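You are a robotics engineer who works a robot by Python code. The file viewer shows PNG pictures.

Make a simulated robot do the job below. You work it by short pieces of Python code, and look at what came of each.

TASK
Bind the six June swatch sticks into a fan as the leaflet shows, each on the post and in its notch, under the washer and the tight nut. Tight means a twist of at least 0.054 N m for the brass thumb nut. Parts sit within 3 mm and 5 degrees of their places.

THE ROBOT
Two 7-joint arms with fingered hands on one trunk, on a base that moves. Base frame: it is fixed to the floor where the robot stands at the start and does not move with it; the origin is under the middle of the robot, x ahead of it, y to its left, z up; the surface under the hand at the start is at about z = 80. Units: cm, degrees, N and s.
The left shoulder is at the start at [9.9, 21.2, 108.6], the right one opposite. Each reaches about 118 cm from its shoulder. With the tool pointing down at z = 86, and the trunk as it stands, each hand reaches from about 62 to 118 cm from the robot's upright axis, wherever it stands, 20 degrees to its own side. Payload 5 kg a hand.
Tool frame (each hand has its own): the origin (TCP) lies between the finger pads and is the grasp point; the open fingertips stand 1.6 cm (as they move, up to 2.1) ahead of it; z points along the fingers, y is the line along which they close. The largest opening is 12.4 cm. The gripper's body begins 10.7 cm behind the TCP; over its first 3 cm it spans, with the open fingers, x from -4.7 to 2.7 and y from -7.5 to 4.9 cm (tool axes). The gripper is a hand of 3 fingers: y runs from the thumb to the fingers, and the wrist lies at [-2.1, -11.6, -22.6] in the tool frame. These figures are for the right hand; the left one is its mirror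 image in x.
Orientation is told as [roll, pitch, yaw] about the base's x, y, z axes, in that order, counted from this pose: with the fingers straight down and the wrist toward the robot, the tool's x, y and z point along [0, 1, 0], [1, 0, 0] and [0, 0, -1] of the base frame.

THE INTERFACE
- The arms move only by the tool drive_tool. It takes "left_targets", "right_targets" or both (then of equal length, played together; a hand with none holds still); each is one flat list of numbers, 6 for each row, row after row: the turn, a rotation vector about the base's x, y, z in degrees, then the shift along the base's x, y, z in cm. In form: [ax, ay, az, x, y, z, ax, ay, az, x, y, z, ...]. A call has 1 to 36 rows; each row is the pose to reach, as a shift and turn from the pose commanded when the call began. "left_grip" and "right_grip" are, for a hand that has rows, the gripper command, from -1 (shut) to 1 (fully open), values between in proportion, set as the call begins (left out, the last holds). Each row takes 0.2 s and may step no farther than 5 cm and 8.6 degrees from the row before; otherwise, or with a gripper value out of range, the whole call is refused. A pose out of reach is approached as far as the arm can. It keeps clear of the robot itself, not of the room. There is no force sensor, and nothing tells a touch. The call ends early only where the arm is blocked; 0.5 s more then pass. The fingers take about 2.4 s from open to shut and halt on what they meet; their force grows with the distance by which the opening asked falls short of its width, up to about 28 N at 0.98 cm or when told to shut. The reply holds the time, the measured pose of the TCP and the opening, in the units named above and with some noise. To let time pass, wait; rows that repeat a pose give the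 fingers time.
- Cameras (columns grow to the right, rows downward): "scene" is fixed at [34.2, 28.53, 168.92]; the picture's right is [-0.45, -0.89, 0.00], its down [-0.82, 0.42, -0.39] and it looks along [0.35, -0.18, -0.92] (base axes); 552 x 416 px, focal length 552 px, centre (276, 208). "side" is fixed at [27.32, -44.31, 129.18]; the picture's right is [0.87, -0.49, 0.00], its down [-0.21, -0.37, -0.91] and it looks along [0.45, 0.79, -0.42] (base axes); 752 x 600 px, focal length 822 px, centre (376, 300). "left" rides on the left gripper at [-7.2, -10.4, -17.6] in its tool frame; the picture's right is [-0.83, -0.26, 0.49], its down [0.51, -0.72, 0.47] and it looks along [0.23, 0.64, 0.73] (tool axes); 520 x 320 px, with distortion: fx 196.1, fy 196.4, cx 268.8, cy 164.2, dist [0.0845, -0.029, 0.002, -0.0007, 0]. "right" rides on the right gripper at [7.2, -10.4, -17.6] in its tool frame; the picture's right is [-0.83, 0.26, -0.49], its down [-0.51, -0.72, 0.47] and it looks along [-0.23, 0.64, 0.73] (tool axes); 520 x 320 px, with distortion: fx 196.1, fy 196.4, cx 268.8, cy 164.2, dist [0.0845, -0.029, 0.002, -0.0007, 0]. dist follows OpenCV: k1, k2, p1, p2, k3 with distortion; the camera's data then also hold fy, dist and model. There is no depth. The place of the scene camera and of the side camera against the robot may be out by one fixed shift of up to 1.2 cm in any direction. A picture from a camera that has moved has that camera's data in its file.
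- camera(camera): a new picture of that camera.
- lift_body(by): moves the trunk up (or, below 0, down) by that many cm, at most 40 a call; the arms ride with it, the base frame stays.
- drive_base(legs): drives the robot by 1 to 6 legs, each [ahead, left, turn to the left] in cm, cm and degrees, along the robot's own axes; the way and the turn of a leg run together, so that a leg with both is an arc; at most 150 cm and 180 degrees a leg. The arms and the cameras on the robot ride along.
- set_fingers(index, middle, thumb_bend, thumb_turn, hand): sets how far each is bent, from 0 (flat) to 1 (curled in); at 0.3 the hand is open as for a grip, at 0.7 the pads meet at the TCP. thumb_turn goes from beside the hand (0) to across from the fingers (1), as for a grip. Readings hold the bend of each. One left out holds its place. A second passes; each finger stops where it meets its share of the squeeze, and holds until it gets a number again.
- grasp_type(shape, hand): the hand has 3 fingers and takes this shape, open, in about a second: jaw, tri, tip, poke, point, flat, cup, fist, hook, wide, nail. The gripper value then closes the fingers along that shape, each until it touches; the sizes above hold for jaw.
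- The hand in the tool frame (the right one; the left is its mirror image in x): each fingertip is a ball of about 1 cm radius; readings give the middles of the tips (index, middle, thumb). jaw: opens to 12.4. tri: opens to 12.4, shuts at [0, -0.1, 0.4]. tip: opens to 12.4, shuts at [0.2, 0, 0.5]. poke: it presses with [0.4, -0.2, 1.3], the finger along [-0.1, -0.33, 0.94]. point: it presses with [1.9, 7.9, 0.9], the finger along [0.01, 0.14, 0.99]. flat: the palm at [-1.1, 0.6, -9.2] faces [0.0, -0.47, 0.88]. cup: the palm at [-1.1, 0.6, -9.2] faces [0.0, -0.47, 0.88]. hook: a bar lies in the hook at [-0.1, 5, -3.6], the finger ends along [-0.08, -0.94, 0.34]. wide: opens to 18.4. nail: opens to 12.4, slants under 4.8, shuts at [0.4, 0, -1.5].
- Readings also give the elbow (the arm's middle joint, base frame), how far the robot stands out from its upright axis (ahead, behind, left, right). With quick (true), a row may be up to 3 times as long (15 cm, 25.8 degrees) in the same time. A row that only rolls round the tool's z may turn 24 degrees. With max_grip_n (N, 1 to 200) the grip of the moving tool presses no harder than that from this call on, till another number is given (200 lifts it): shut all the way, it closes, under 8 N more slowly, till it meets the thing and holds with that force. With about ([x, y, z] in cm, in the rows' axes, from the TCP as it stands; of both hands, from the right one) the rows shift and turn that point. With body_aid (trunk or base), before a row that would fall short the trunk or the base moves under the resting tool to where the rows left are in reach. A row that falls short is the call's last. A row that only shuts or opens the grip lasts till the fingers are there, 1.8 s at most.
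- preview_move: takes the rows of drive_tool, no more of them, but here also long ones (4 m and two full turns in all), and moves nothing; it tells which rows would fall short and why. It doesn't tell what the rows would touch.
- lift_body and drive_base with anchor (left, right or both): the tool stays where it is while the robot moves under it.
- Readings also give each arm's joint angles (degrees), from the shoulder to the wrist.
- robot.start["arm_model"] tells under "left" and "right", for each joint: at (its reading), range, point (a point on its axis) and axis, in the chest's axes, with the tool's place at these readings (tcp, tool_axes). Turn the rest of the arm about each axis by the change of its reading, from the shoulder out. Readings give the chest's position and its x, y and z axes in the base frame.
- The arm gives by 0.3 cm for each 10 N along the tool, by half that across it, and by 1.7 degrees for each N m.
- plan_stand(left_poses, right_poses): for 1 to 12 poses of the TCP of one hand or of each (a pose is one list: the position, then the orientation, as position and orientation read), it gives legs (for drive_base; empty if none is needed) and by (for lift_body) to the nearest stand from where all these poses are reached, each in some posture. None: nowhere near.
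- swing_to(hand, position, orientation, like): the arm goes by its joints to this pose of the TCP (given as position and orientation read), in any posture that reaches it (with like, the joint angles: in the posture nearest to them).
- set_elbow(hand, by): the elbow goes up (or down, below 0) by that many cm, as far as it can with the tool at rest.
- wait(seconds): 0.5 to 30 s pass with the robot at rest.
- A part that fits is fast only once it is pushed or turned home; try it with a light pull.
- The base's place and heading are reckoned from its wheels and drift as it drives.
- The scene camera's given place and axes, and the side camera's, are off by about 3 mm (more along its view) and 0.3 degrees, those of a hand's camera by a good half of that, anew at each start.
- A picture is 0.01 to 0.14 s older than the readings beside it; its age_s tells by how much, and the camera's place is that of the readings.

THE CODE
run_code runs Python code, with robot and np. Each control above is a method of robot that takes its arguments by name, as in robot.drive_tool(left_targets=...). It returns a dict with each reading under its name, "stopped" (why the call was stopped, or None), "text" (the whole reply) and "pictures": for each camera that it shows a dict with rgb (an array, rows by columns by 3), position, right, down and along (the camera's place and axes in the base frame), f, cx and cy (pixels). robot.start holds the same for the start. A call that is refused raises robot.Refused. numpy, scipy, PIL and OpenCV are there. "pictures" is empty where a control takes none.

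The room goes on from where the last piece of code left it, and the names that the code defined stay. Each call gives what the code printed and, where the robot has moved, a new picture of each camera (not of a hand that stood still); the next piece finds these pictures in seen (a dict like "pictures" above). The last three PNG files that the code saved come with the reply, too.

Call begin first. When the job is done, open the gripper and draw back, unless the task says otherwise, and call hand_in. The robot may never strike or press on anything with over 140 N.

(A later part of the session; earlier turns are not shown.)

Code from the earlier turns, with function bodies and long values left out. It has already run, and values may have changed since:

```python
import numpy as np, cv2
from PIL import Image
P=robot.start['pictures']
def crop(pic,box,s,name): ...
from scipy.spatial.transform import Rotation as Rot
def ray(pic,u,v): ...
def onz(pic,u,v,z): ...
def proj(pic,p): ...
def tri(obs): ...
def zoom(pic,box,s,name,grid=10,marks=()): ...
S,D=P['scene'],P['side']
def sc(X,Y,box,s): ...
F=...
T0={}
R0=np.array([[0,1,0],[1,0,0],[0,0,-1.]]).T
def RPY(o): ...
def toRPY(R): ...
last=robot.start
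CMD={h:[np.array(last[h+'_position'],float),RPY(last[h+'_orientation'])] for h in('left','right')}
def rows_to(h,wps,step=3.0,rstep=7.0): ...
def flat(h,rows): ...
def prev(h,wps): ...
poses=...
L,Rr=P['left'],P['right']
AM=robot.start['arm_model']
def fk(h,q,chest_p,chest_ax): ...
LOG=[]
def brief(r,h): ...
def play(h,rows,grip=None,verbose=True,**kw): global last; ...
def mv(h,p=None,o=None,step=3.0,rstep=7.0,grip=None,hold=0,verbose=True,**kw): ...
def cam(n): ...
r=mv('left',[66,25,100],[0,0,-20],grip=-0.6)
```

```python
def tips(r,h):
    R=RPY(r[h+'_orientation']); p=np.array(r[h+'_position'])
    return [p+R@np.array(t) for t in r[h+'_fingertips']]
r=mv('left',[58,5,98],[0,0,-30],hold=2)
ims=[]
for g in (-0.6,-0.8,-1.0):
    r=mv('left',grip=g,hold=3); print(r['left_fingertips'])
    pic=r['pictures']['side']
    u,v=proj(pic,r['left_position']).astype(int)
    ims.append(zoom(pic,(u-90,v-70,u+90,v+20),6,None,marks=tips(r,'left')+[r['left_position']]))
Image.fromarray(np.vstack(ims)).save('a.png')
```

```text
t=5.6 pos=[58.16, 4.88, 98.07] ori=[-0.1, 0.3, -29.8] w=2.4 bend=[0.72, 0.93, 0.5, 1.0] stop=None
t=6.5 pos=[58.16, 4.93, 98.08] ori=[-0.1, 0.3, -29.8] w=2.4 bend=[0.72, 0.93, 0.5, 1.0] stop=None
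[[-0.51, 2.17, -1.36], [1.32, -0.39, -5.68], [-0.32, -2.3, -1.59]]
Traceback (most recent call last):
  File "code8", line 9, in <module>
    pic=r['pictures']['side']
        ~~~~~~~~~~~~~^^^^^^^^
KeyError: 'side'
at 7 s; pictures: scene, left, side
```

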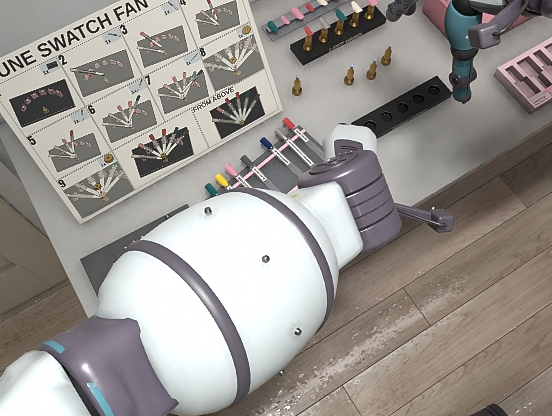

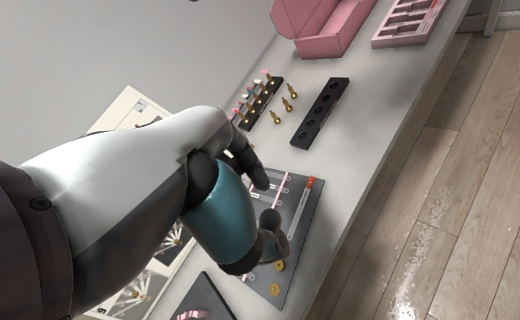

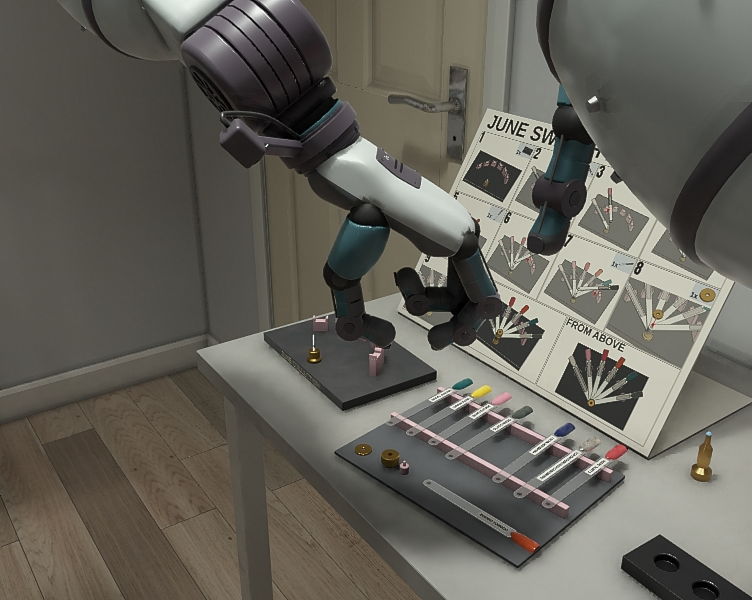

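```python
r=mv('right',[66,-36,112.8]); print(r['right_elbow'])
r=mv('left',[50,2,104],[0,0,-30],hold=2)
ims=[]
for g in (-0.6,-1.0):
    r=mv('left',grip=g,hold=3); print(r['left_fingertips'])
    pic=cam('side')
    u,v=proj(pic,r['left_position']).astype(int)
    ims.append(zoom(pic,(u-110,v-80,u+110,v+20),5,None,marks=tips(r,'left')+[r['left_position']]))
Image.fromarray(np.vstack(ims)).save('a.png')
```

```text
t=8.9 pos=[65.92, -35.96, 112.83] ori=[0.1, 0.0, 0.0] w=12.38 bend=[0.3, 0.3, 0.3, 0.97] stop=None
[28.28, -65.02, 111.84]
t=10.3 pos=[50.22, 2.13, 103.99] ori=[0.1, 0.1, -29.9] w=2.4 bend=[0.72, 0.93, 0.5, 1.0] stop=None
t=11.1 pos=[50.16, 2.13, 104.13] ori=[0.1, 0.1, -29.9] w=2.4 bend=[0.72, 0.93, 0.5, 1.0] stop=None
[[-0.51, 2.17, -1.36], [1.32, -0.39, -5.68], [-0.27, -2.4, -1.55]]
t=13.3 pos=[50.17, 2.13, 104.12] ori=[0.1, 0.1, -29.9] w=0.0 bend=[0.76, 0.97, 0.55, 1.0] stop=None
[[-0.77, 0.41, -1.51], [1.3, -0.49, -6.47], [-0.18, -1.0, -1.7]]
at 14 s; pictures: scene, right, left, side, a.png
```

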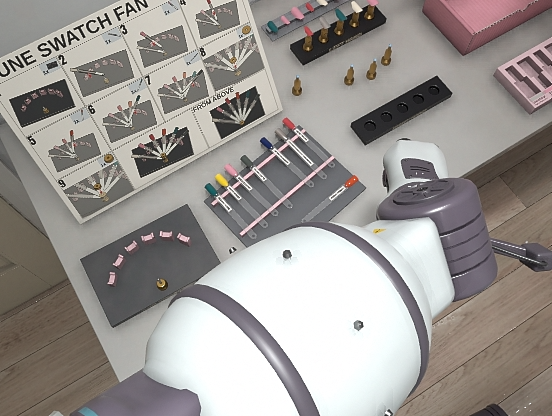

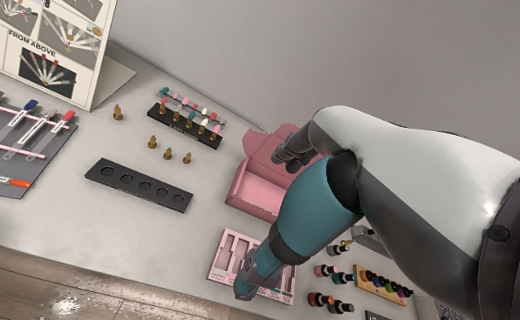

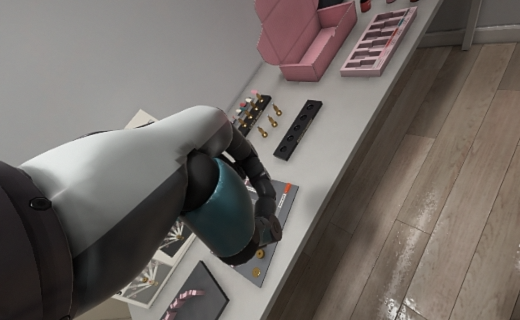

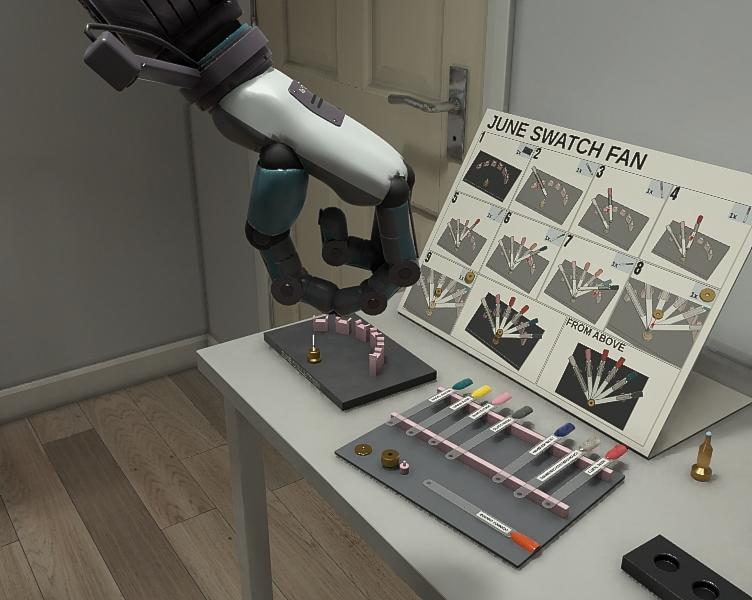

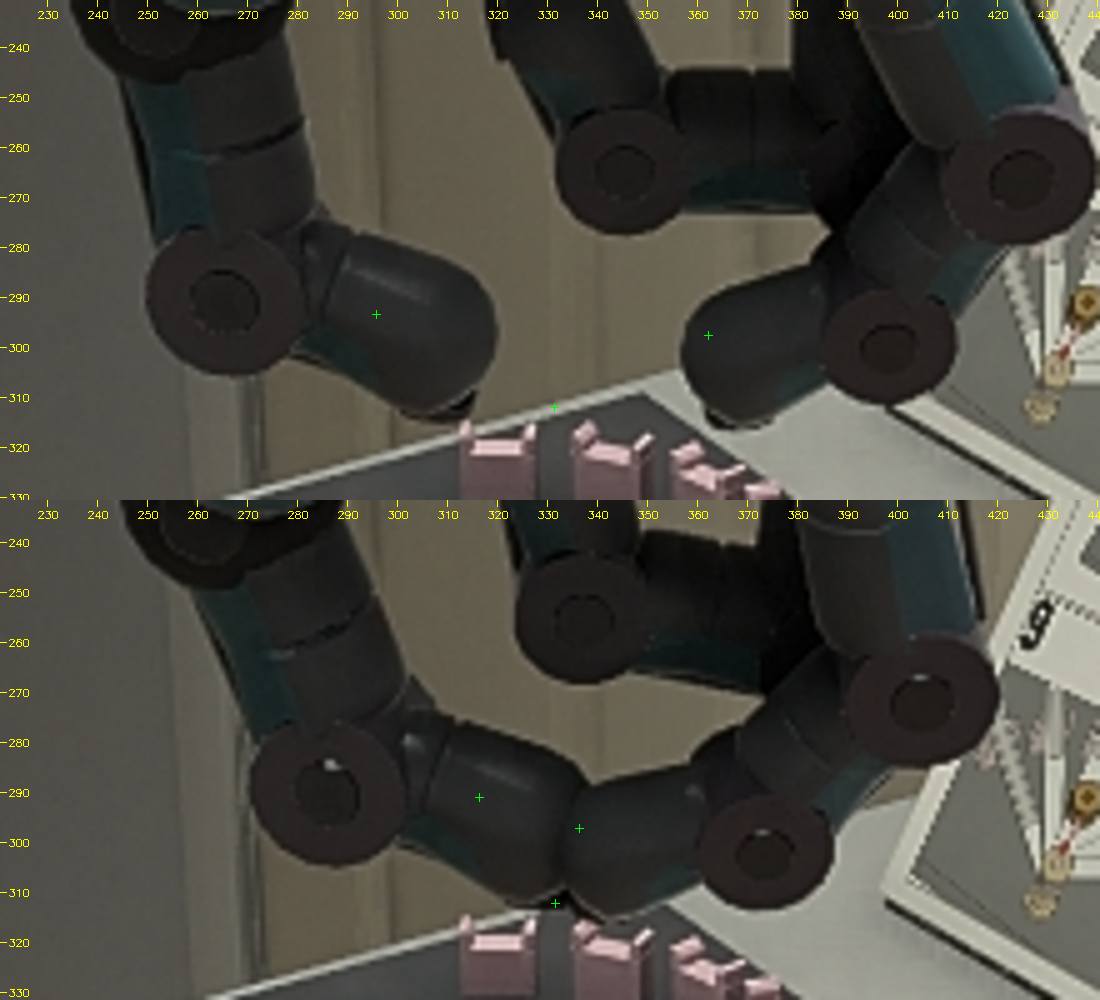

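```python
pic=cam('side')
zoom(pic,(400,100,752,460),3.4,'b.png',grid=0)
ims=[]
for shape in ('tip','tri','jaw'):
    robot.grasp_type(shape=shape,hand='left')
    row=[]
    for g in (-0.6,-0.82):
        r=mv('left',grip=g,hold=3); print(shape,r['left_fingertips'])
        pic=cam('side')
        u,v=proj(pic,r['left_position']).astype(int)
        row.append(zoom(pic,(u-70,v-70,u+80,v+35),4,None,marks=tips(r,'left')+[r['left_position']]))
    ims.append(np.hstack(row))
Image.fromarray(np.vstack(ims)).save('a.png')
```

```text
t=20.4 pos=[50.17, 2.13, 104.12] ori=[0.1, 0.1, -29.9] w=2.7 bend=[0.62, 0.93, 0.62, 1.0] stop=None
tip [[-0.15, 2.23, 0.53], [1.35, -0.36, -5.77], [-0.02, -2.33, 0.4]]
t=22.5 pos=[50.17, 2.13, 104.12] ori=[0.1, 0.1, -29.9] w=1.18 bend=[0.67, 0.94, 0.67, 1.0] stop=None
tip [[-0.32, 1.4, 0.38], [1.35, -0.53, -5.88], [-0.07, -1.28, 0.28]]
t=26.1 pos=[50.17, 2.13, 104.12] ori=[0.1, 0.1, -29.9] w=2.36 bend=[0.62, 0.62, 0.63, 1.0] stop=None
tri [[-1.2, 2.17, 0.51], [1.33, 2.15, 0.51], [0.01, -2.32, 0.42]]
t=27.5 pos=[50.17, 2.13, 104.12] ori=[0.1, 0.1, -29.9] w=1.03 bend=[0.66, 0.66, 0.67, 1.0] stop=None
tri [[-1.11, 1.47, 0.51], [1.31, 1.5, 0.49], [0.03, -1.65, 0.39]]
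t=31.5 pos=[50.17, 2.13, 104.12] ori=[0.1, 0.1, -29.9] w=2.33 bend=[0.62, 0.62, 0.62, 1.0] stop=None
jaw [[-0.82, 2.09, 0.47], [1.6, 2.21, 0.47], [0.04, -2.26, 0.45]]
t=33.0 pos=[50.17, 2.13, 104.12] ori=[0.1, 0.1, -29.9] w=0.98 bend=[0.67, 0.66, 0.67, 1.0] stop=None
jaw [[-0.87, 1.54, 0.45], [1.56, 1.58, 0.56], [0.02, -1.73, 0.36]]
at 33 s; pictures: scene, left, side, b.png, a.png
```

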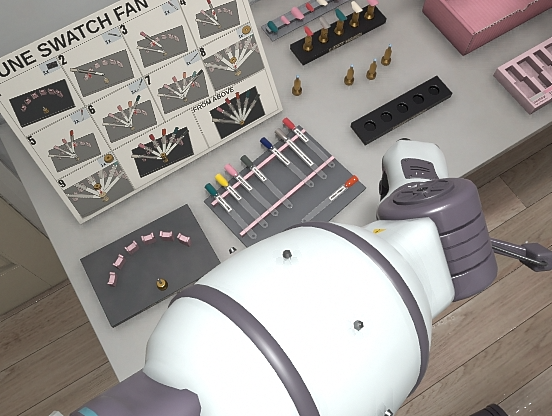

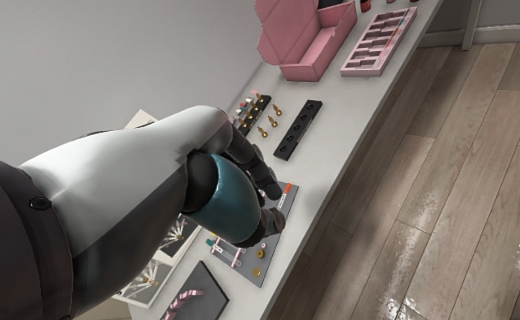

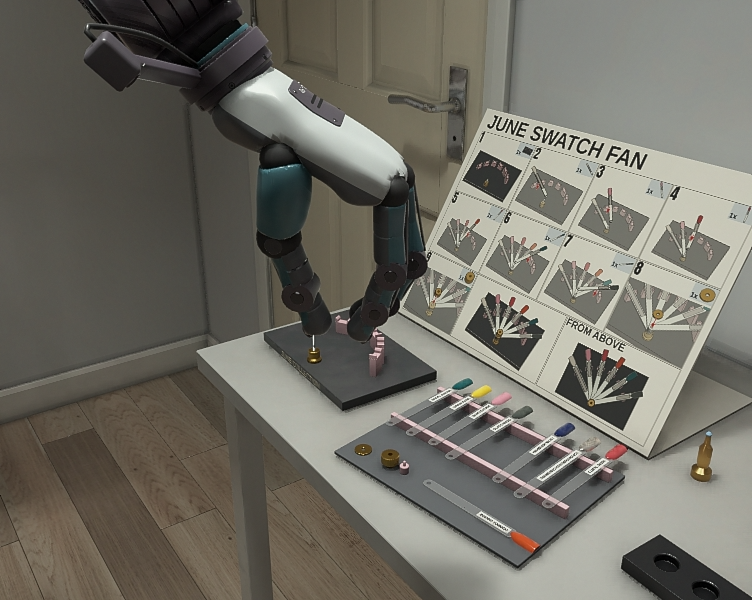

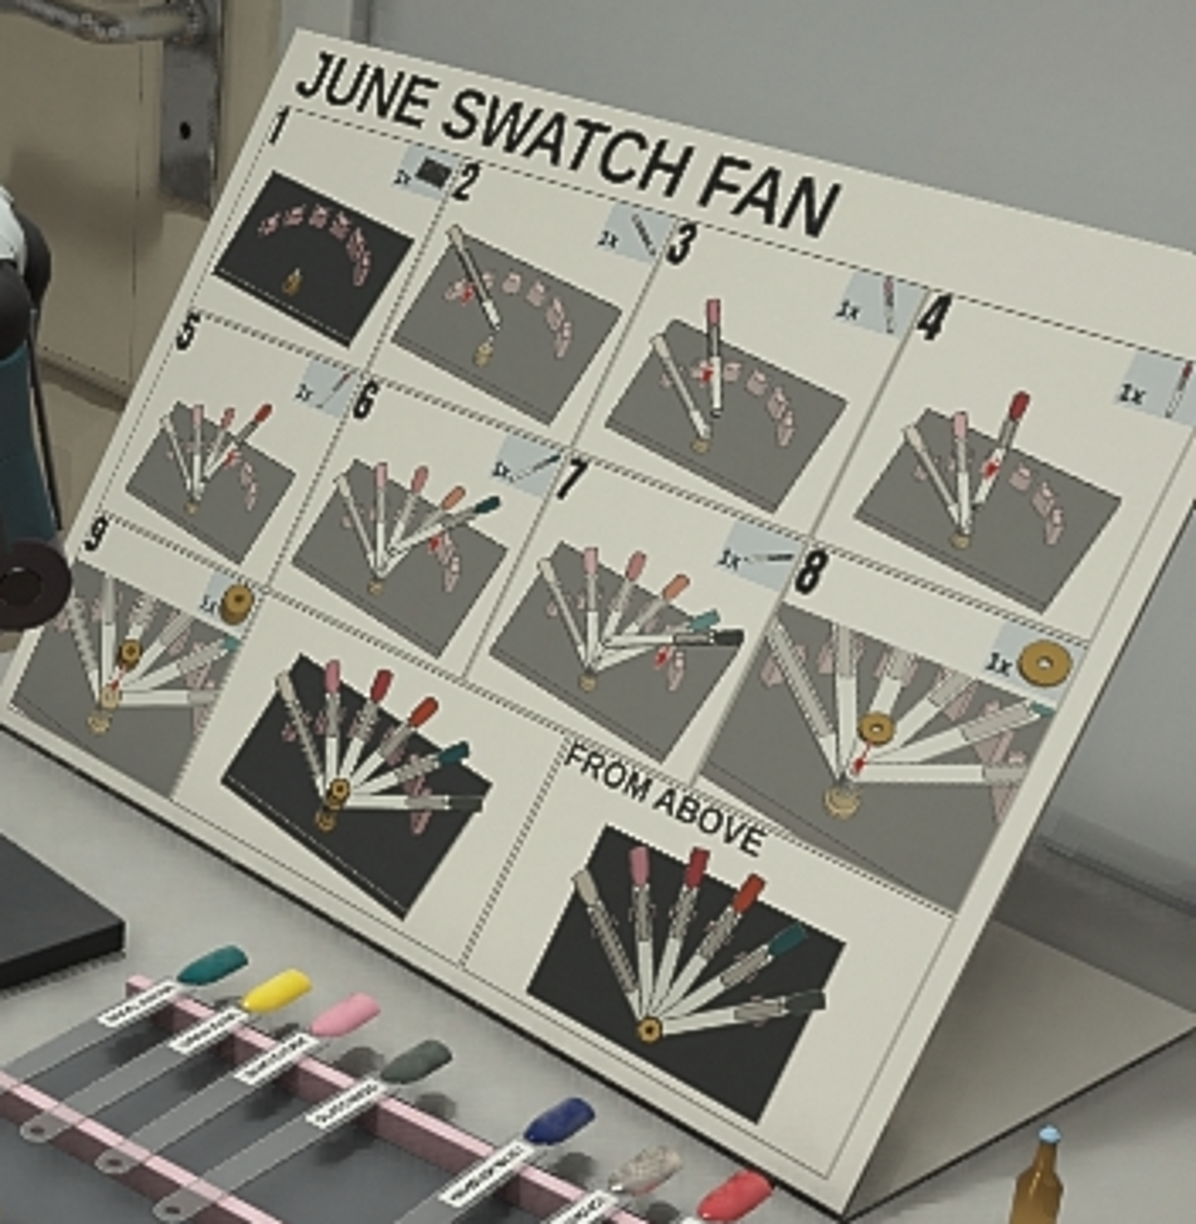

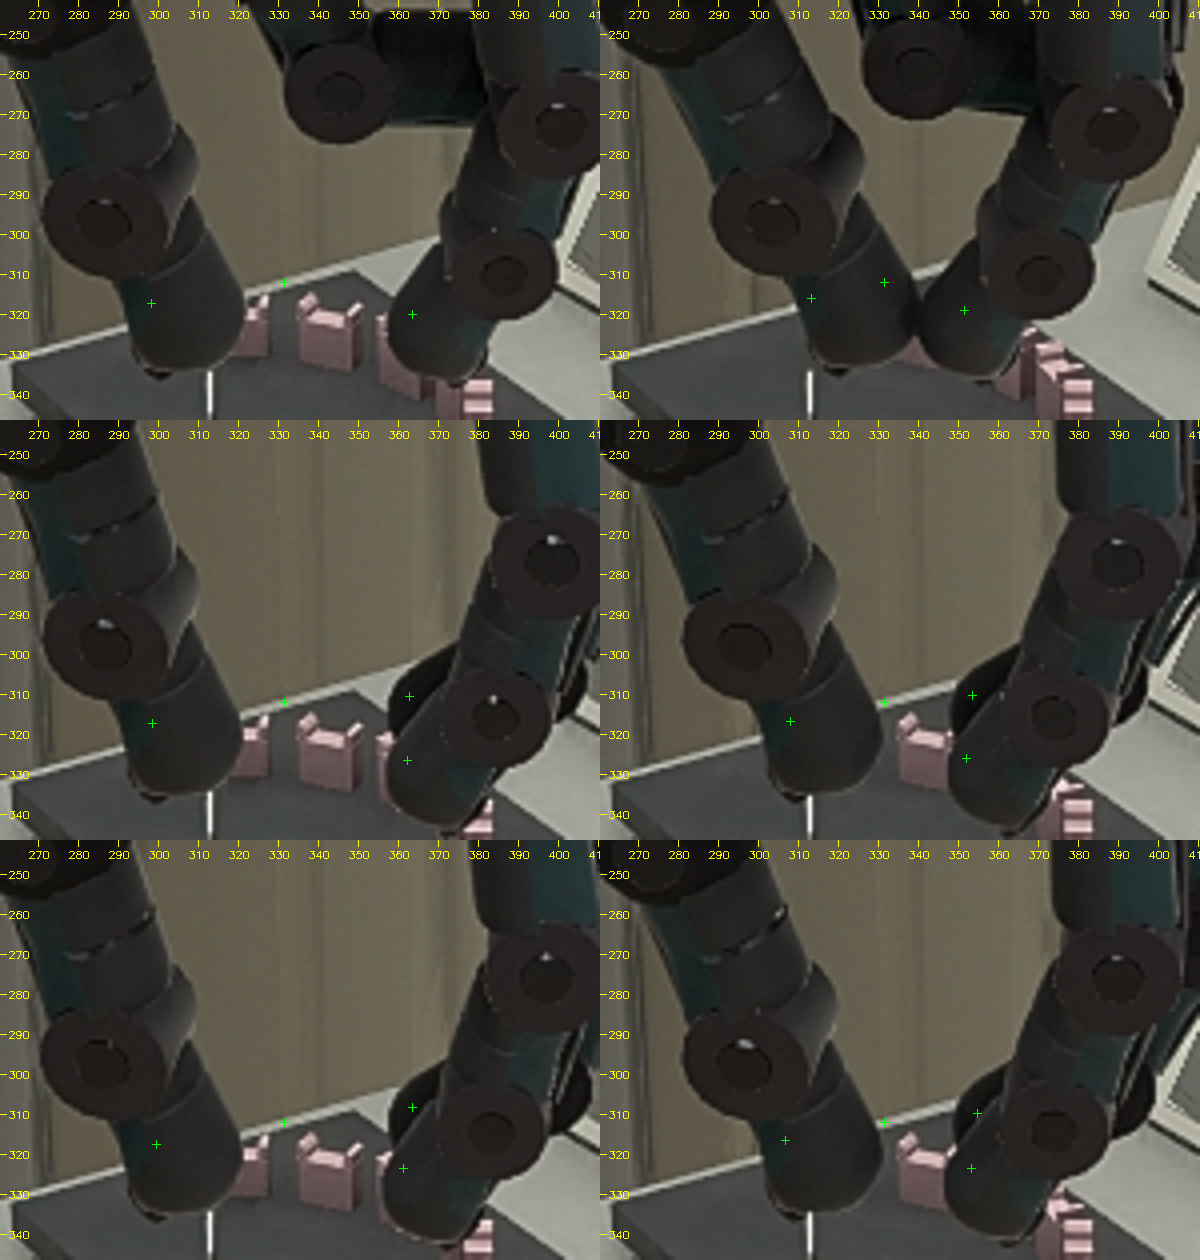

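```python
def avgcam(n,k=4):
    ps=[cam(n) for _ in range(k)]
    o=dict(ps[0]); o['rgbf']=np.mean([p['rgb'].astype(np.float32) for p in ps],0); o['rgb']=np.clip(o['rgbf']+0.5,0,255).astype(np.uint8)
    for key in('position','right','down','along'): o[key]=np.mean([p[key] for p in ps],0)
    o['sd']=np.std([p['position'] for p in ps],0); o['name']=n
    return o
V={}
mv('left',[56,45,104],[0,0,-30])
V['side0']=avgcam('side',6); V['scene0']=avgcam('scene',6)
mv('left',[69.5,36,100],[0,0,-76])
r=mv('left',[69.5,36,89],[0,0,-76],hold=2); print(r['text'])
V['A']=avgcam('left'); print(V['A']['sd'])
zoom(V['A'],(180,60,460,320),4,'a.png')
```

```text
t=36.5 pos=[56.1, 45.0, 104.05] ori=[0.0, 0.0, -29.9] w=0.97 bend=[0.67, 0.66, 0.67, 1.0] stop=None
t=38.4 pos=[69.41, 36.11, 99.89] ori=[-0.1, 0.3, -76.2] w=0.97 bend=[0.67, 0.66, 0.67, 1.0] stop=None
t=40.0 pos=[69.45, 35.8, 88.96] ori=[-0.1, 0.3, -76.1] w=0.97 bend=[0.67, 0.66, 0.67, 1.0] stop=None
t: 40.0
left_position: [69.45, 35.8, 88.96]
left_orientation: [-0.1, 0.3, -76.1]
left_width: 0.97
left_shape: jaw
left_bend: [0.67, 0.66, 0.67, 1.0]
left_fingertips: [[-0.87, 1.54, 0.45], [1.56, 1.58, 0.56], [0.0, -1.54, 0.4]]
left_joint angles: [-14.7, 114.1, 43.4, 100.3, 136.1, -56.5, -62.7]
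left_elbow: [28.44, 63.98, 120.46]
right_position: [65.99, -35.99, 112.72]
right_orientation: [0.1, 0.0, -0.1]
right_width: 12.38
right_shape: jaw
right_bend: [0.3, 0.3, 0.3, 0.97]
right_fingertips: [[0.86, 7.13, 0.38], [-1.58, 7.25, 0.5], [-0.11, -7.18, 0.16]]
right_joint angles: [131.1, 70.7, -59.1, 116.4, -99.0, 94.7, -137.5]
right_elbow: [28.1, -65.32, 112.04]
left joints allow a turn about the tool's z of: [130.0, -210.0]
trunk travel left (down, up): [-27.5, 28.8]
robot x, y, heading: [0.16, -0.06, -0.1]
stands out: [75.6, 29.7, 72.8, 74.2]
chest position: [8.3, -0.01, 109.6]
chest axes: [[0.8064, 0.0, -0.5913], [0.0, 1.0, -0.0001], [0.5913, 0.0001, 0.8064]]
[0. 0. 0.]
at 40 s; pictures: scene, left, side, a.png
```

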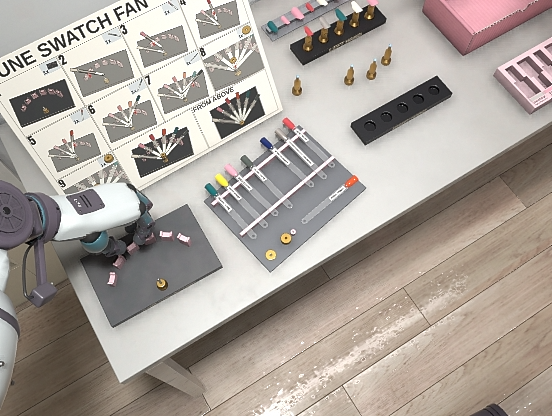

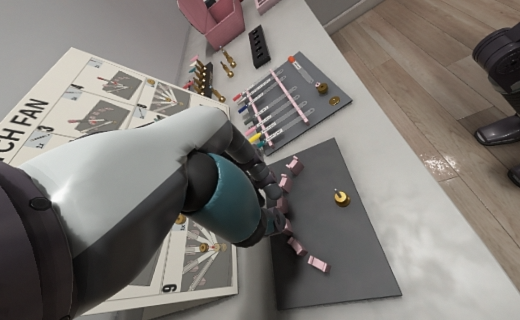

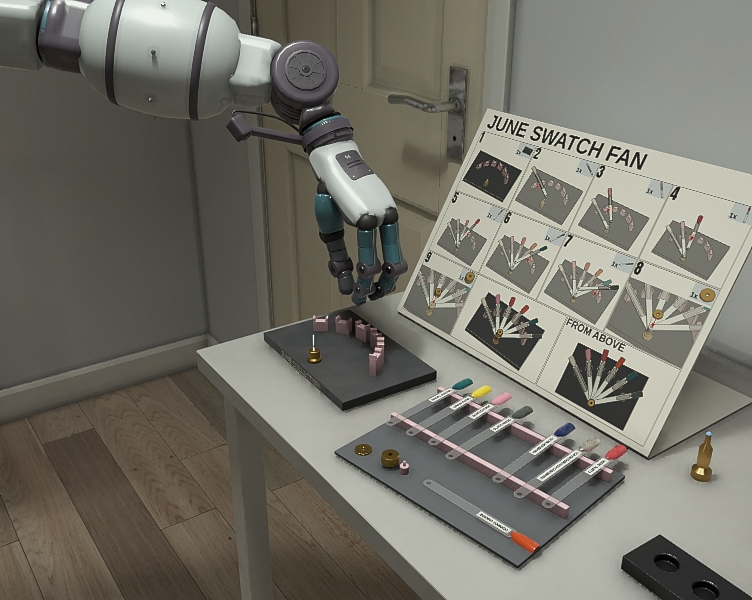

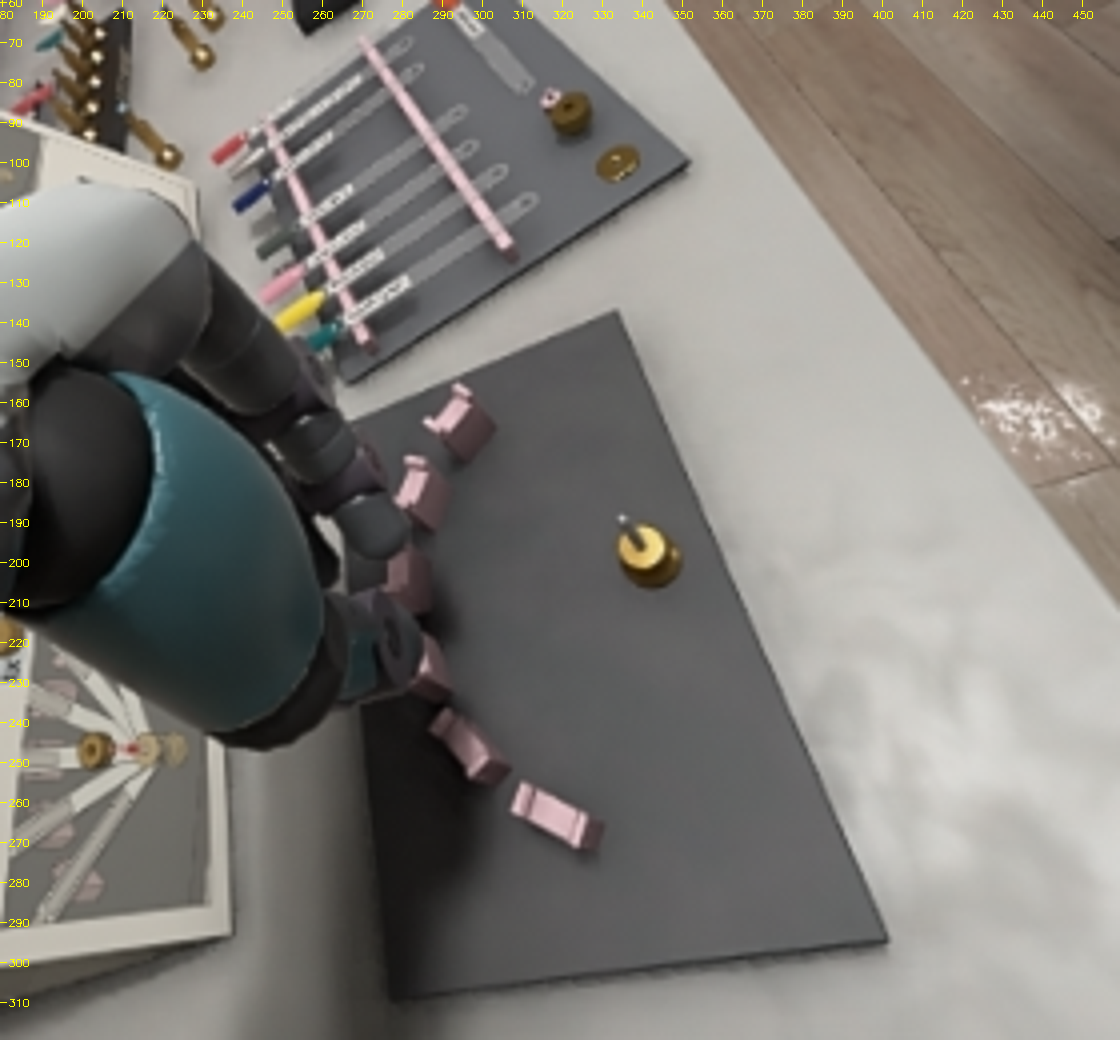

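```python
a,b=cam('left'),cam('left'); print(np.std(a['rgb'].astype(float)-b['rgb']), a['position'],b['position'])
poses={'B':([70,40,87.5],[0,0,-30]),'C':([68,29,88],[0,0,-135]),'D':([70,16,87],[0,0,-76]),'E':([74,3,87],[0,0,-76]),'F':([67,7,88],[0,0,-135]),'G':([66,16,87],[0,0,-30])}
for k,(p,o) in poses.items():
    mv('left',np.array(p)+[0,0,2],o,verbose=False)
    r=mv('left',p,o,hold=3); print(r['left_elbow'],r['left_joint angles'])
    V[k]=avgcam('left'); V[k]['r']=r
Image.fromarray(np.vstack([np.hstack([V[k]['rgb'] for k in ks]) for ks in ('BC','DE','FG')])).save('a.png')
```

```text
1.4730200037540448 [ 60.08  44.3  106.75] [ 60.08  44.3  106.75]
t=42.8 pos=[70.02, 39.88, 87.4] ori=[0.0, 0.0, -30.1] w=0.97 bend=[0.67, 0.66, 0.67, 1.0] stop=None
[22.22, 65.79, 122.19] [3.6, 110.4, 22.7, 111.9, 102.6, -36.2, -0.7]
t=47.5 pos=[67.99, 29.05, 87.95] ori=[-0.1, -0.2, -134.9] w=0.97 bend=[0.67, 0.66, 0.67, 1.0] stop=None
[40.08, 56.49, 121.07] [-27.6, 129.2, 53.7, 91.6, 142.8, -84.8, -108.2]
t=50.9 pos=[70.13, 15.94, 87.06] ori=[0.1, 0.1, -75.9] w=0.97 bend=[0.67, 0.66, 0.67, 1.0] stop=None
[38.9, 55.38, 125.84] [-18.6, 131.3, 44.4, 108.3, 135.8, -37.6, -47.3]
t=53.2 pos=[74.22, 2.91, 87.16] ori=[0.0, 0.1, -76.0] w=0.97 bend=[0.67, 0.66, 0.67, 1.0] stop=None
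[47.02, 47.99, 122.85] [-30.1, 142.5, 59.3, 101.5, 125.2, -37.9, -31.5]
t=56.4 pos=[67.03, 6.78, 87.9] ori=[0.1, 0.4, -135.0] w=0.97 bend=[0.67, 0.66, 0.67, 1.0] stop=None
[48.96, 47.43, 116.74] [-40.2, 142.4, 73.8, 95.7, 137.1, -76.5, -86.8]
t=60.7 pos=[65.96, 16.16, 87.23] ori=[-0.1, 0.2, -29.9] w=0.97 bend=[0.67, 0.66, 0.67, 1.0] stop=None
[34.77, 58.29, 126.55] [-13.0, 126.7, 42.8, 127.5, 71.1, -38.3, 51.7]
at 61 s; pictures: scene, left, side, a.png
```

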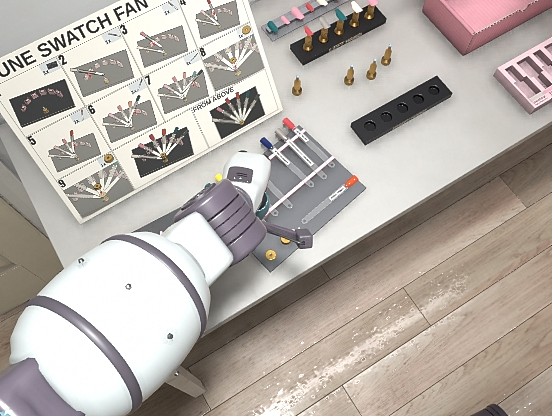

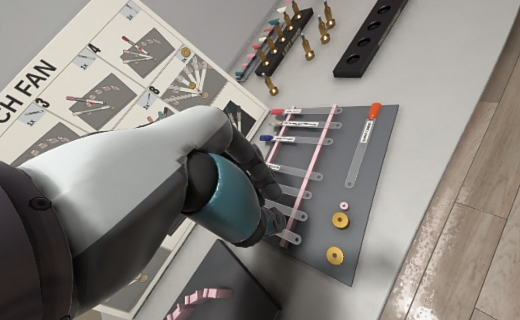

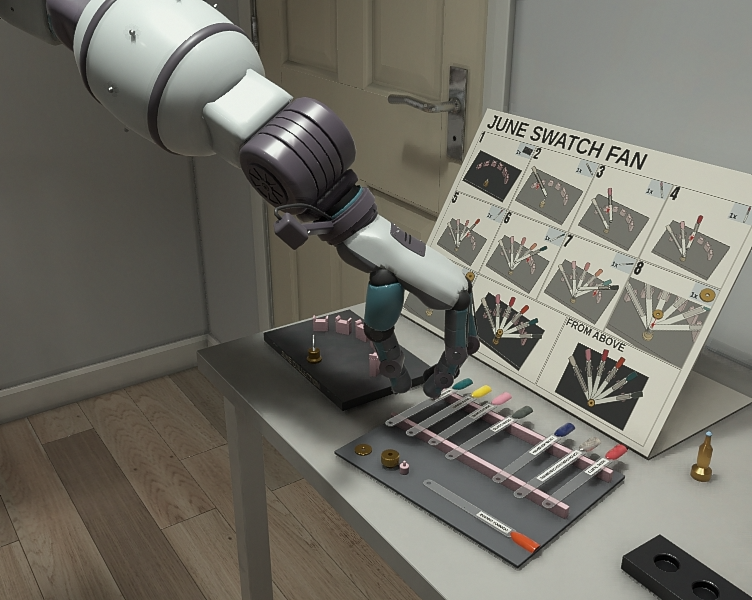

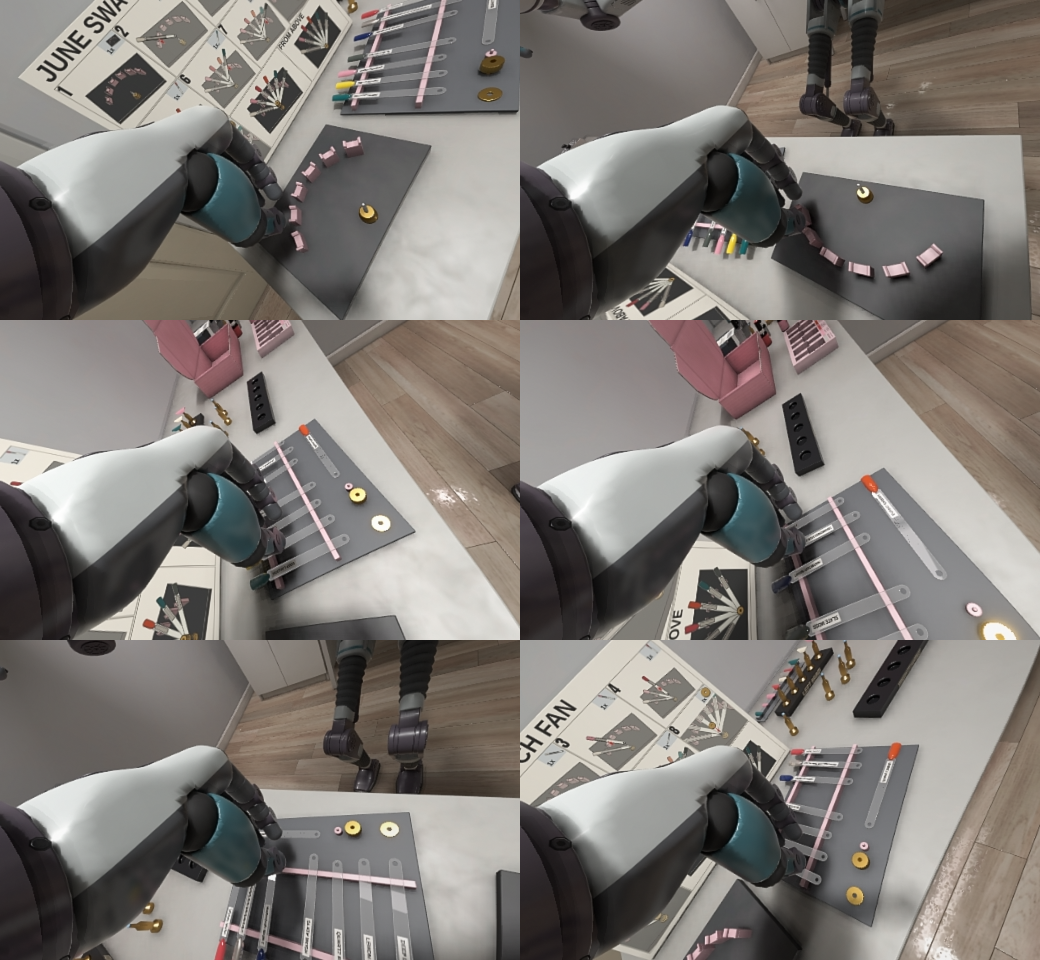

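```python
def projN(pic,Pts):
    q=np.asarray(Pts,float)-pic['position']
    w=q@pic['along']; x=(q@pic['right'])/w; y=(q@pic['down'])/w
    if 'dist' in pic:
        k1,k2,p1,p2,k3=pic['dist']; r2=x*x+y*y; f=1+k1*r2+k2*r2*r2+k3*r2**3
        bad=(r2>3.0)|(w<0)
        x,y=x*f+2*p1*x*y+p2*(r2+2*x*x), y*f+p1*(r2+2*y*y)+2*p2*x*y
        x=np.where(bad,1e3,x)
        return np.stack([pic['f']*x+pic['cx'],pic['fy']*y+pic['cy']],-1)
    return np.stack([pic['f']*x+pic['cx'],pic['f']*y+pic['cy']],-1)
def samp(pic,Pts,interp=cv2.INTER_CUBIC):
    uv=projN(pic,Pts).astype(np.float32)
    src=pic.get('rgbf'); src=pic['rgb'].astype(np.float32) if src is None else src
    return cv2.remap(src,uv[...,0],uv[...,1],interp)
def rect(pic,c,half,ppc,ang=0,grid=1.0,gain=None,marks=(),label=None,R=None):
    # top view: picture up = direction ang (deg), picture left = ang+90
    hx,hy=(half,half) if np.isscalar(half) else half
    a=np.radians(ang); ex=np.array([np.cos(a),np.sin(a),0]); ey=np.array([-np.sin(a),np.cos(a),0])
    if R is not None: ex,ey=R
    n,m=int(2*hx*ppc),int(2*hy*ppc)
    I,J=np.meshgrid((n/2-0.5-np.arange(n))/ppc,(m/2-0.5-np.arange(m))/ppc,indexing='ij')
    im=samp(pic,np.array(c,float)+I[...,None]*ex+J[...,None]*ey)
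    if gain=='auto':
        lo,hi=np.percentile(im,1),np.percentile(im,97); im=(im-lo)/(hi-lo+1e-6)*235+10
    elif gain: im=im*gain
    im=np.clip(im,0,255).astype(np.uint8).copy()
    if grid:
        for i in np.arange(-np.floor(hx/grid),np.floor(hx/grid)+1)*grid:
            for j in np.arange(-np.floor(hy/grid),np.floor(hy/grid)+1)*grid:
                X,Y=int(round(m/2-0.5-j*ppc)),int(round(n/2-0.5-i*ppc))
                if i==0 and j==0: cv2.drawMarker(im,(X,Y),(255,0,0),cv2.MARKER_CROSS,9,1)
                else: cv2.circle(im,(X,Y),1,(0,255,255),-1)
    for p in marks:
        d=np.array(p)-c; cv2.drawMarker(im,(int(round(m/2-0.5-d@ey*ppc)),int(round(n/2-0.5-d@ex*ppc))),(0,255,0),cv2.MARKER_CROSS,7,1)
    if label: cv2.putText(im,label,(3,14),0,0.5,(255,255,0),1)
    return im
def tile(ims,cols,name):
    h=max(i.shape[0] for i in ims); w=max(i.shape[1] for i in ims)
    rows=-(-len(ims)//cols); out=np.zeros((rows*(h+2),cols*(w+2),3),np.uint8)
    for k,i in enumerate(ims): out[(k//cols)*(h+2):(k//cols)*(h+2)+i.shape[0],(k%cols)*(w+2):(k%cols)*(w+2)+i.shape[1]]=i
    Image.fromarray(out).save(name)
tile([rect(V[k],[62,14,80.3],5,36,label=k) for k in ('scene0','side0','A','B','D','E','F','G')],3,'a.png')
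tile([rect(V[k],[63.6,34.5,82.2],3,60,label=k) for k in ('scene0','side0','A','B','C')],3,'b.png')
```

```text
at 61 s; pictures: a.png, b.png
```

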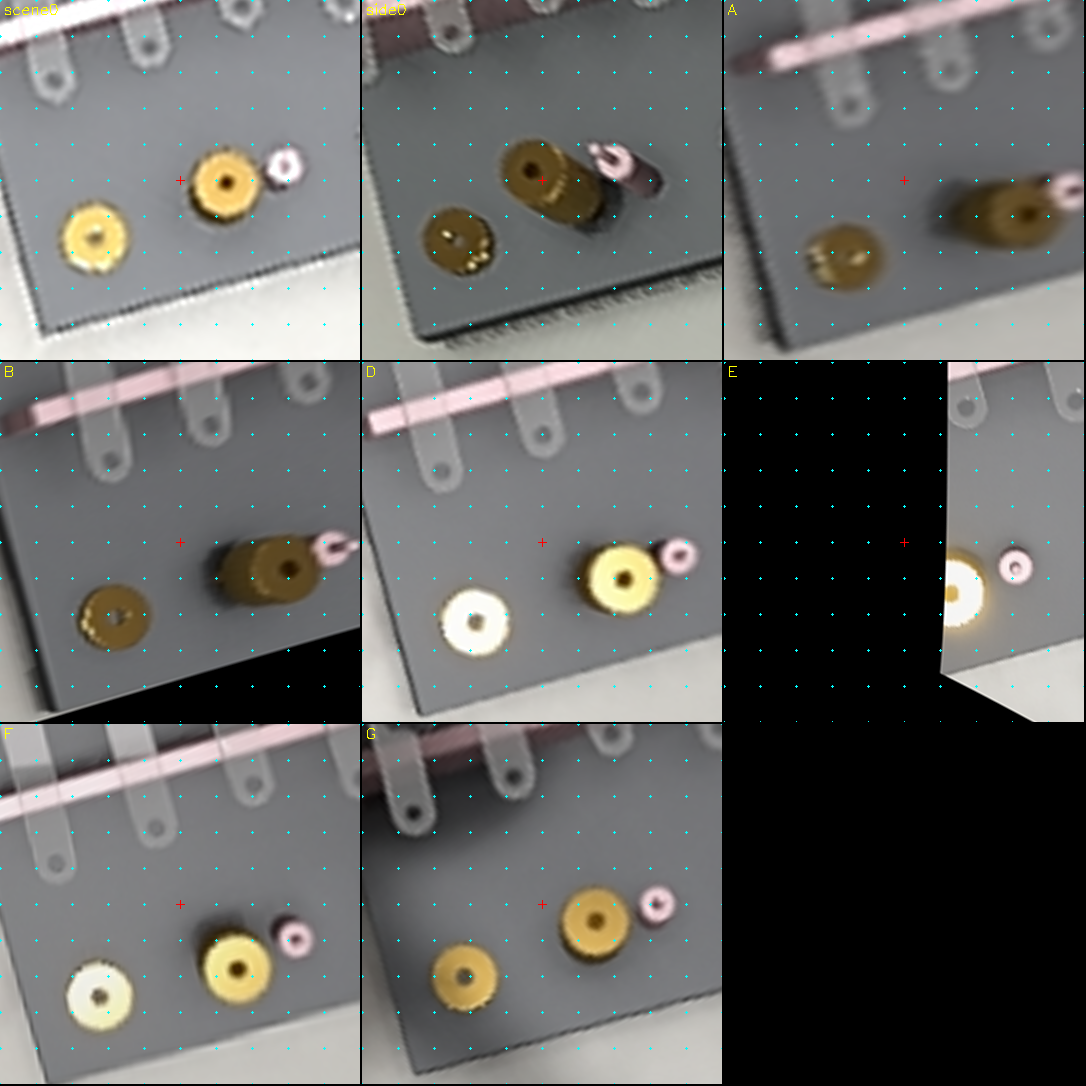

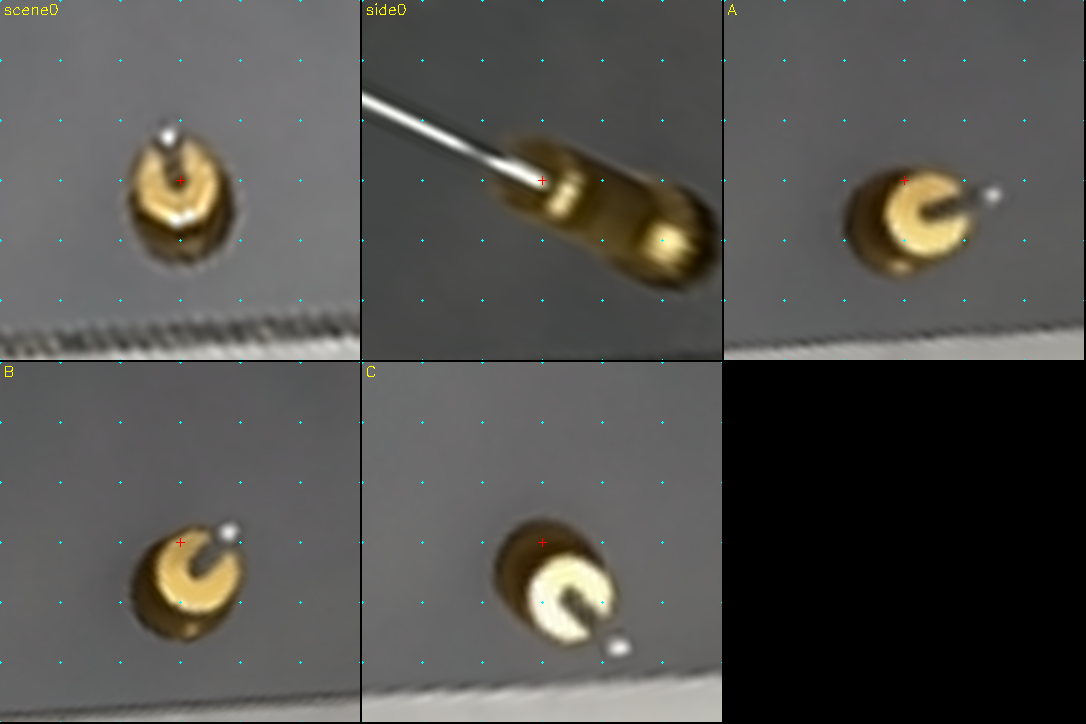

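```python
from scipy.optimize import least_squares
def t2uv(pic,X,Y,c,half,ppc):
    n=int(2*half*ppc); X=X%(n+2);Y=Y%(n+2)
    return proj(pic,np.array(c)+[(n/2-0.5-Y)/ppc,(n/2-0.5-X)/ppc,0])
OBS=[]
A_={'scene0':dict(washer=(95,238),nut=(226,182),teal=(55,80),yel=(149,47),pegd=(285,167)),
'side0':dict(washer=(457,240),nut=(531,170),yel=(452,32),pegd=(614,162)),
'A':dict(washer=(846,257),nut=(1029,214),teal=(850,105),yel=(949,68)),
'B':dict(washer=(116,617),nut=(289,569),teal=(112,460),yel=(211,424),pink=(309,382),pegd=(333,548)),
'D':dict(washer=(476,622),nut=(624,579),teal=(441,470),yel=(543,434),pink=(641,391),pegd=(679,555)),
'E':dict(nut=(951,593),pegd=(1016,566),pink=(966,407),slate=(1075,401)),
'F':dict(washer=(100,997),nut=(238,969),teal=(56,863),yel=(156,828),pink=(253,785),pegd=(295,939)),
'G':dict(washer=(465,976),nut=(596,921),teal=(414,814),yel=(514,777),pegd=(657,904))}
for v,d in A_.items():
    for k,(X,Y) in d.items(): OBS.append((v,k,t2uv(V[v],X,Y,[62,14,80.3],5,36)))
B_={'scene0':dict(post_sh=(178,180),post_top=(168,136)),'side0':dict(post_sh=(543,183)),'A':dict(post_sh=(927,213),post_top=(992,195)),'B':dict(post_sh=(198,570),post_top=(228,532)),'C':dict(post_sh=(571,598),post_top=(618,647))}
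for v,d in B_.items():
    for k,(X,Y) in d.items(): OBS.append((v,k,t2uv(V[v],X,Y,[63.6,34.5,82.2],3,60)))
for k in('pink','slate','navy','champ','coral','orange','n1','n2','n3','n6'):
    OBS+= [('scene0',k,np.array(F[k][0])),('side0',k,np.array(F[k][1]))]
OBS+=[('side0','teal',np.array(F['teal'][1])),('side0','post_top',np.array(F['post_top'][1])+[0,0.5])]
T0['pegd']=T0['peg']-[0,0,0.3]
def corr(pic,x):
    o=dict(pic); M=np.array([pic['right'],pic['down'],pic['along']]).T
    U,_,Vt=np.linalg.svd(M); M=U@Vt
    M2=M@Rot.from_rotvec(np.radians(x[3:6])).as_matrix()
    o['position']=pic['position']+M@x[:3]; o['right'],o['down'],o['along']=M2.T
    return o
def BA(OBS,T0,pv=(0.03,0.06)):
    names=sorted({o[1] for o in OBS}); views=sorted({o[0] for o in OBS}); hv=[v for v in views if V[v]['name']=='left']
    cams=['left','scene','side']
    x0=np.concatenate([np.zeros(18+6*len(hv))]+[T0[n] for n in names])
    def unpack(x):
        C={c:x[6*i:6*i+6] for i,c in enumerate(cams)}
        Pv={v:x[18+6*i:24+6*i] for i,v in enumerate(hv)}
        Pt={n:x[18+6*len(hv)+3*i:][:3] for i,n in enumerate(names)}
        return C,Pv,Pt
    def res(x):
        C,Pv,Pt=unpack(x)
        pics={v:corr(V[v],C[V[v]['name']]+Pv.get(v,0)) for v in views}
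        r=[(proj(pics[v],Pt[k])-uv)/0.25 for v,k,uv in OBS]
        r+=[C['left'][:3]/0.2,C['left'][3:]/0.2,C['scene'][:3]/0.8,C['scene'][3:]/0.3,C['side'][:3]/0.8,C['side'][3:]/0.3]
        for v in hv: r+=[Pv[v][:3]/pv[0],Pv[v][3:]/pv[1]]
        return np.concatenate(r)
    s=least_squares(res,x0,loss='soft_l1'); C,Pv,Pt=unpack(s.x)
    rr=res(s.x)[:2*len(OBS)].reshape(-1,2)*0.25
    print('rms',np.sqrt((rr**2).mean()),[(OBS[i][0],OBS[i][1],np.round(rr[i],1)) for i in np.where(np.abs(rr).max(1)>0.5)[0]])
    return C,Pv,Pt
C,Pv,PT=BA(OBS,T0)
for d in(C,Pv,PT):
    for k,v in d.items(): print(k,np.round(v,2))
```

```text
rms 0.1170537802441952 []
left [-0.01  0.12 -0.   -0.01  0.2   0.09]
scene [ 0.38  0.13 -0.37 -0.13  0.04  0.08]
side [-0.37 -0.24 -0.94  0.02 -0.06 -0.15]
A [ 0.01 -0.03  0.01  0.04  0.02 -0.  ]
B [-0.01 -0.02 -0.    0.02 -0.02 -0.07]
C [ 0.04  0.01 -0.01 -0.02  0.06  0.  ]
D [ 0.04  0.02 -0.   -0.04  0.06  0.01]
E [-0.01  0.01 -0.   -0.01 -0.01  0.02]
F [-0.14 -0.01  0.02  0.02 -0.11  0.02]
G [-0.01  0.   -0.01 -0.01 -0.01  0.01]
champ [68.03  1.58 81.95]
coral [69.39 -0.78 81.93]
n1 [67.08 41.09 82.79]
n2 [69.33 39.1  82.93]
n3 [70.56 36.33 83.2 ]
n6 [67.9  28.03 83.81]
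navy [67.69  4.35 81.93]
nut [60.87 12.76 81.87]
orange [62.56  8.33 80.72]
pegd [61.49 11.07 81.36]
pink [65.7  12.36 81.94]
post_sh [62.92 34.35 82.65]
post_top [62.93 34.33 84.78]
slate [65.85  9.54 81.93]
teal [63.68 17.47 81.92]
washer [59.73 16.2  80.71]
yel [64.6  14.87 81.91]
at 61 s; pictures: none, as the robot has not moved
```

```python
def C_(v): return corr(V[v],C[V[v]['name']]+Pv.get(v,0))
def look(n,k=3):
    p=avgcam(n,k)
    return corr(p,C[n]) if n in C else p
tile([rect(C_('scene0'),[72,9.5,81.92],(8.5,12.5),44,ang=14.3,label='scene')],1,'a.png')
tile([rect(C_('F'),[70,12,81.92],(8,8),60,ang=14.3,label='F')],1,'b.png')
mv('left',[58,20,92],[0,0,-30],hold=2)
def circ(im,pic,box,s,p,rad,col=(0,255,0)):
    u,v=proj(pic,p); R=rad*pic['f']/((p-pic['position'])@pic['along'])
    cv2.circle(im,(int(round((u-box[0]+0.5)*s)),int(round((v-box[1]+0.5)*s))),int(round(R*s)),col,1)
mv('left',[57,8,88],[0,0,-30],hold=2)
r=last; pic=look('side'); u,v=proj(pic,r['left_position']).astype(int); box=(u-60,v-50,u+60,v+30)
im=zoom(pic,box,9,None)
for t in tips(r,'left'): circ(im,pic,box,9,t,1.05)
Image.fromarray(im).save('c.png')
```

```text
t=62.2 pos=[58.05, 19.89, 92.03] ori=[-0.1, 0.2, -29.9] w=0.97 bend=[0.67, 0.66, 0.67, 1.0] stop=None
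t=63.8 pos=[57.09, 8.19, 88.13] ori=[-0.1, 0.2, -29.9] w=0.97 bend=[0.67, 0.66, 0.67, 1.0] stop=None
at 64 s; pictures: scene, left, side, a.png, b.png, c.png
```

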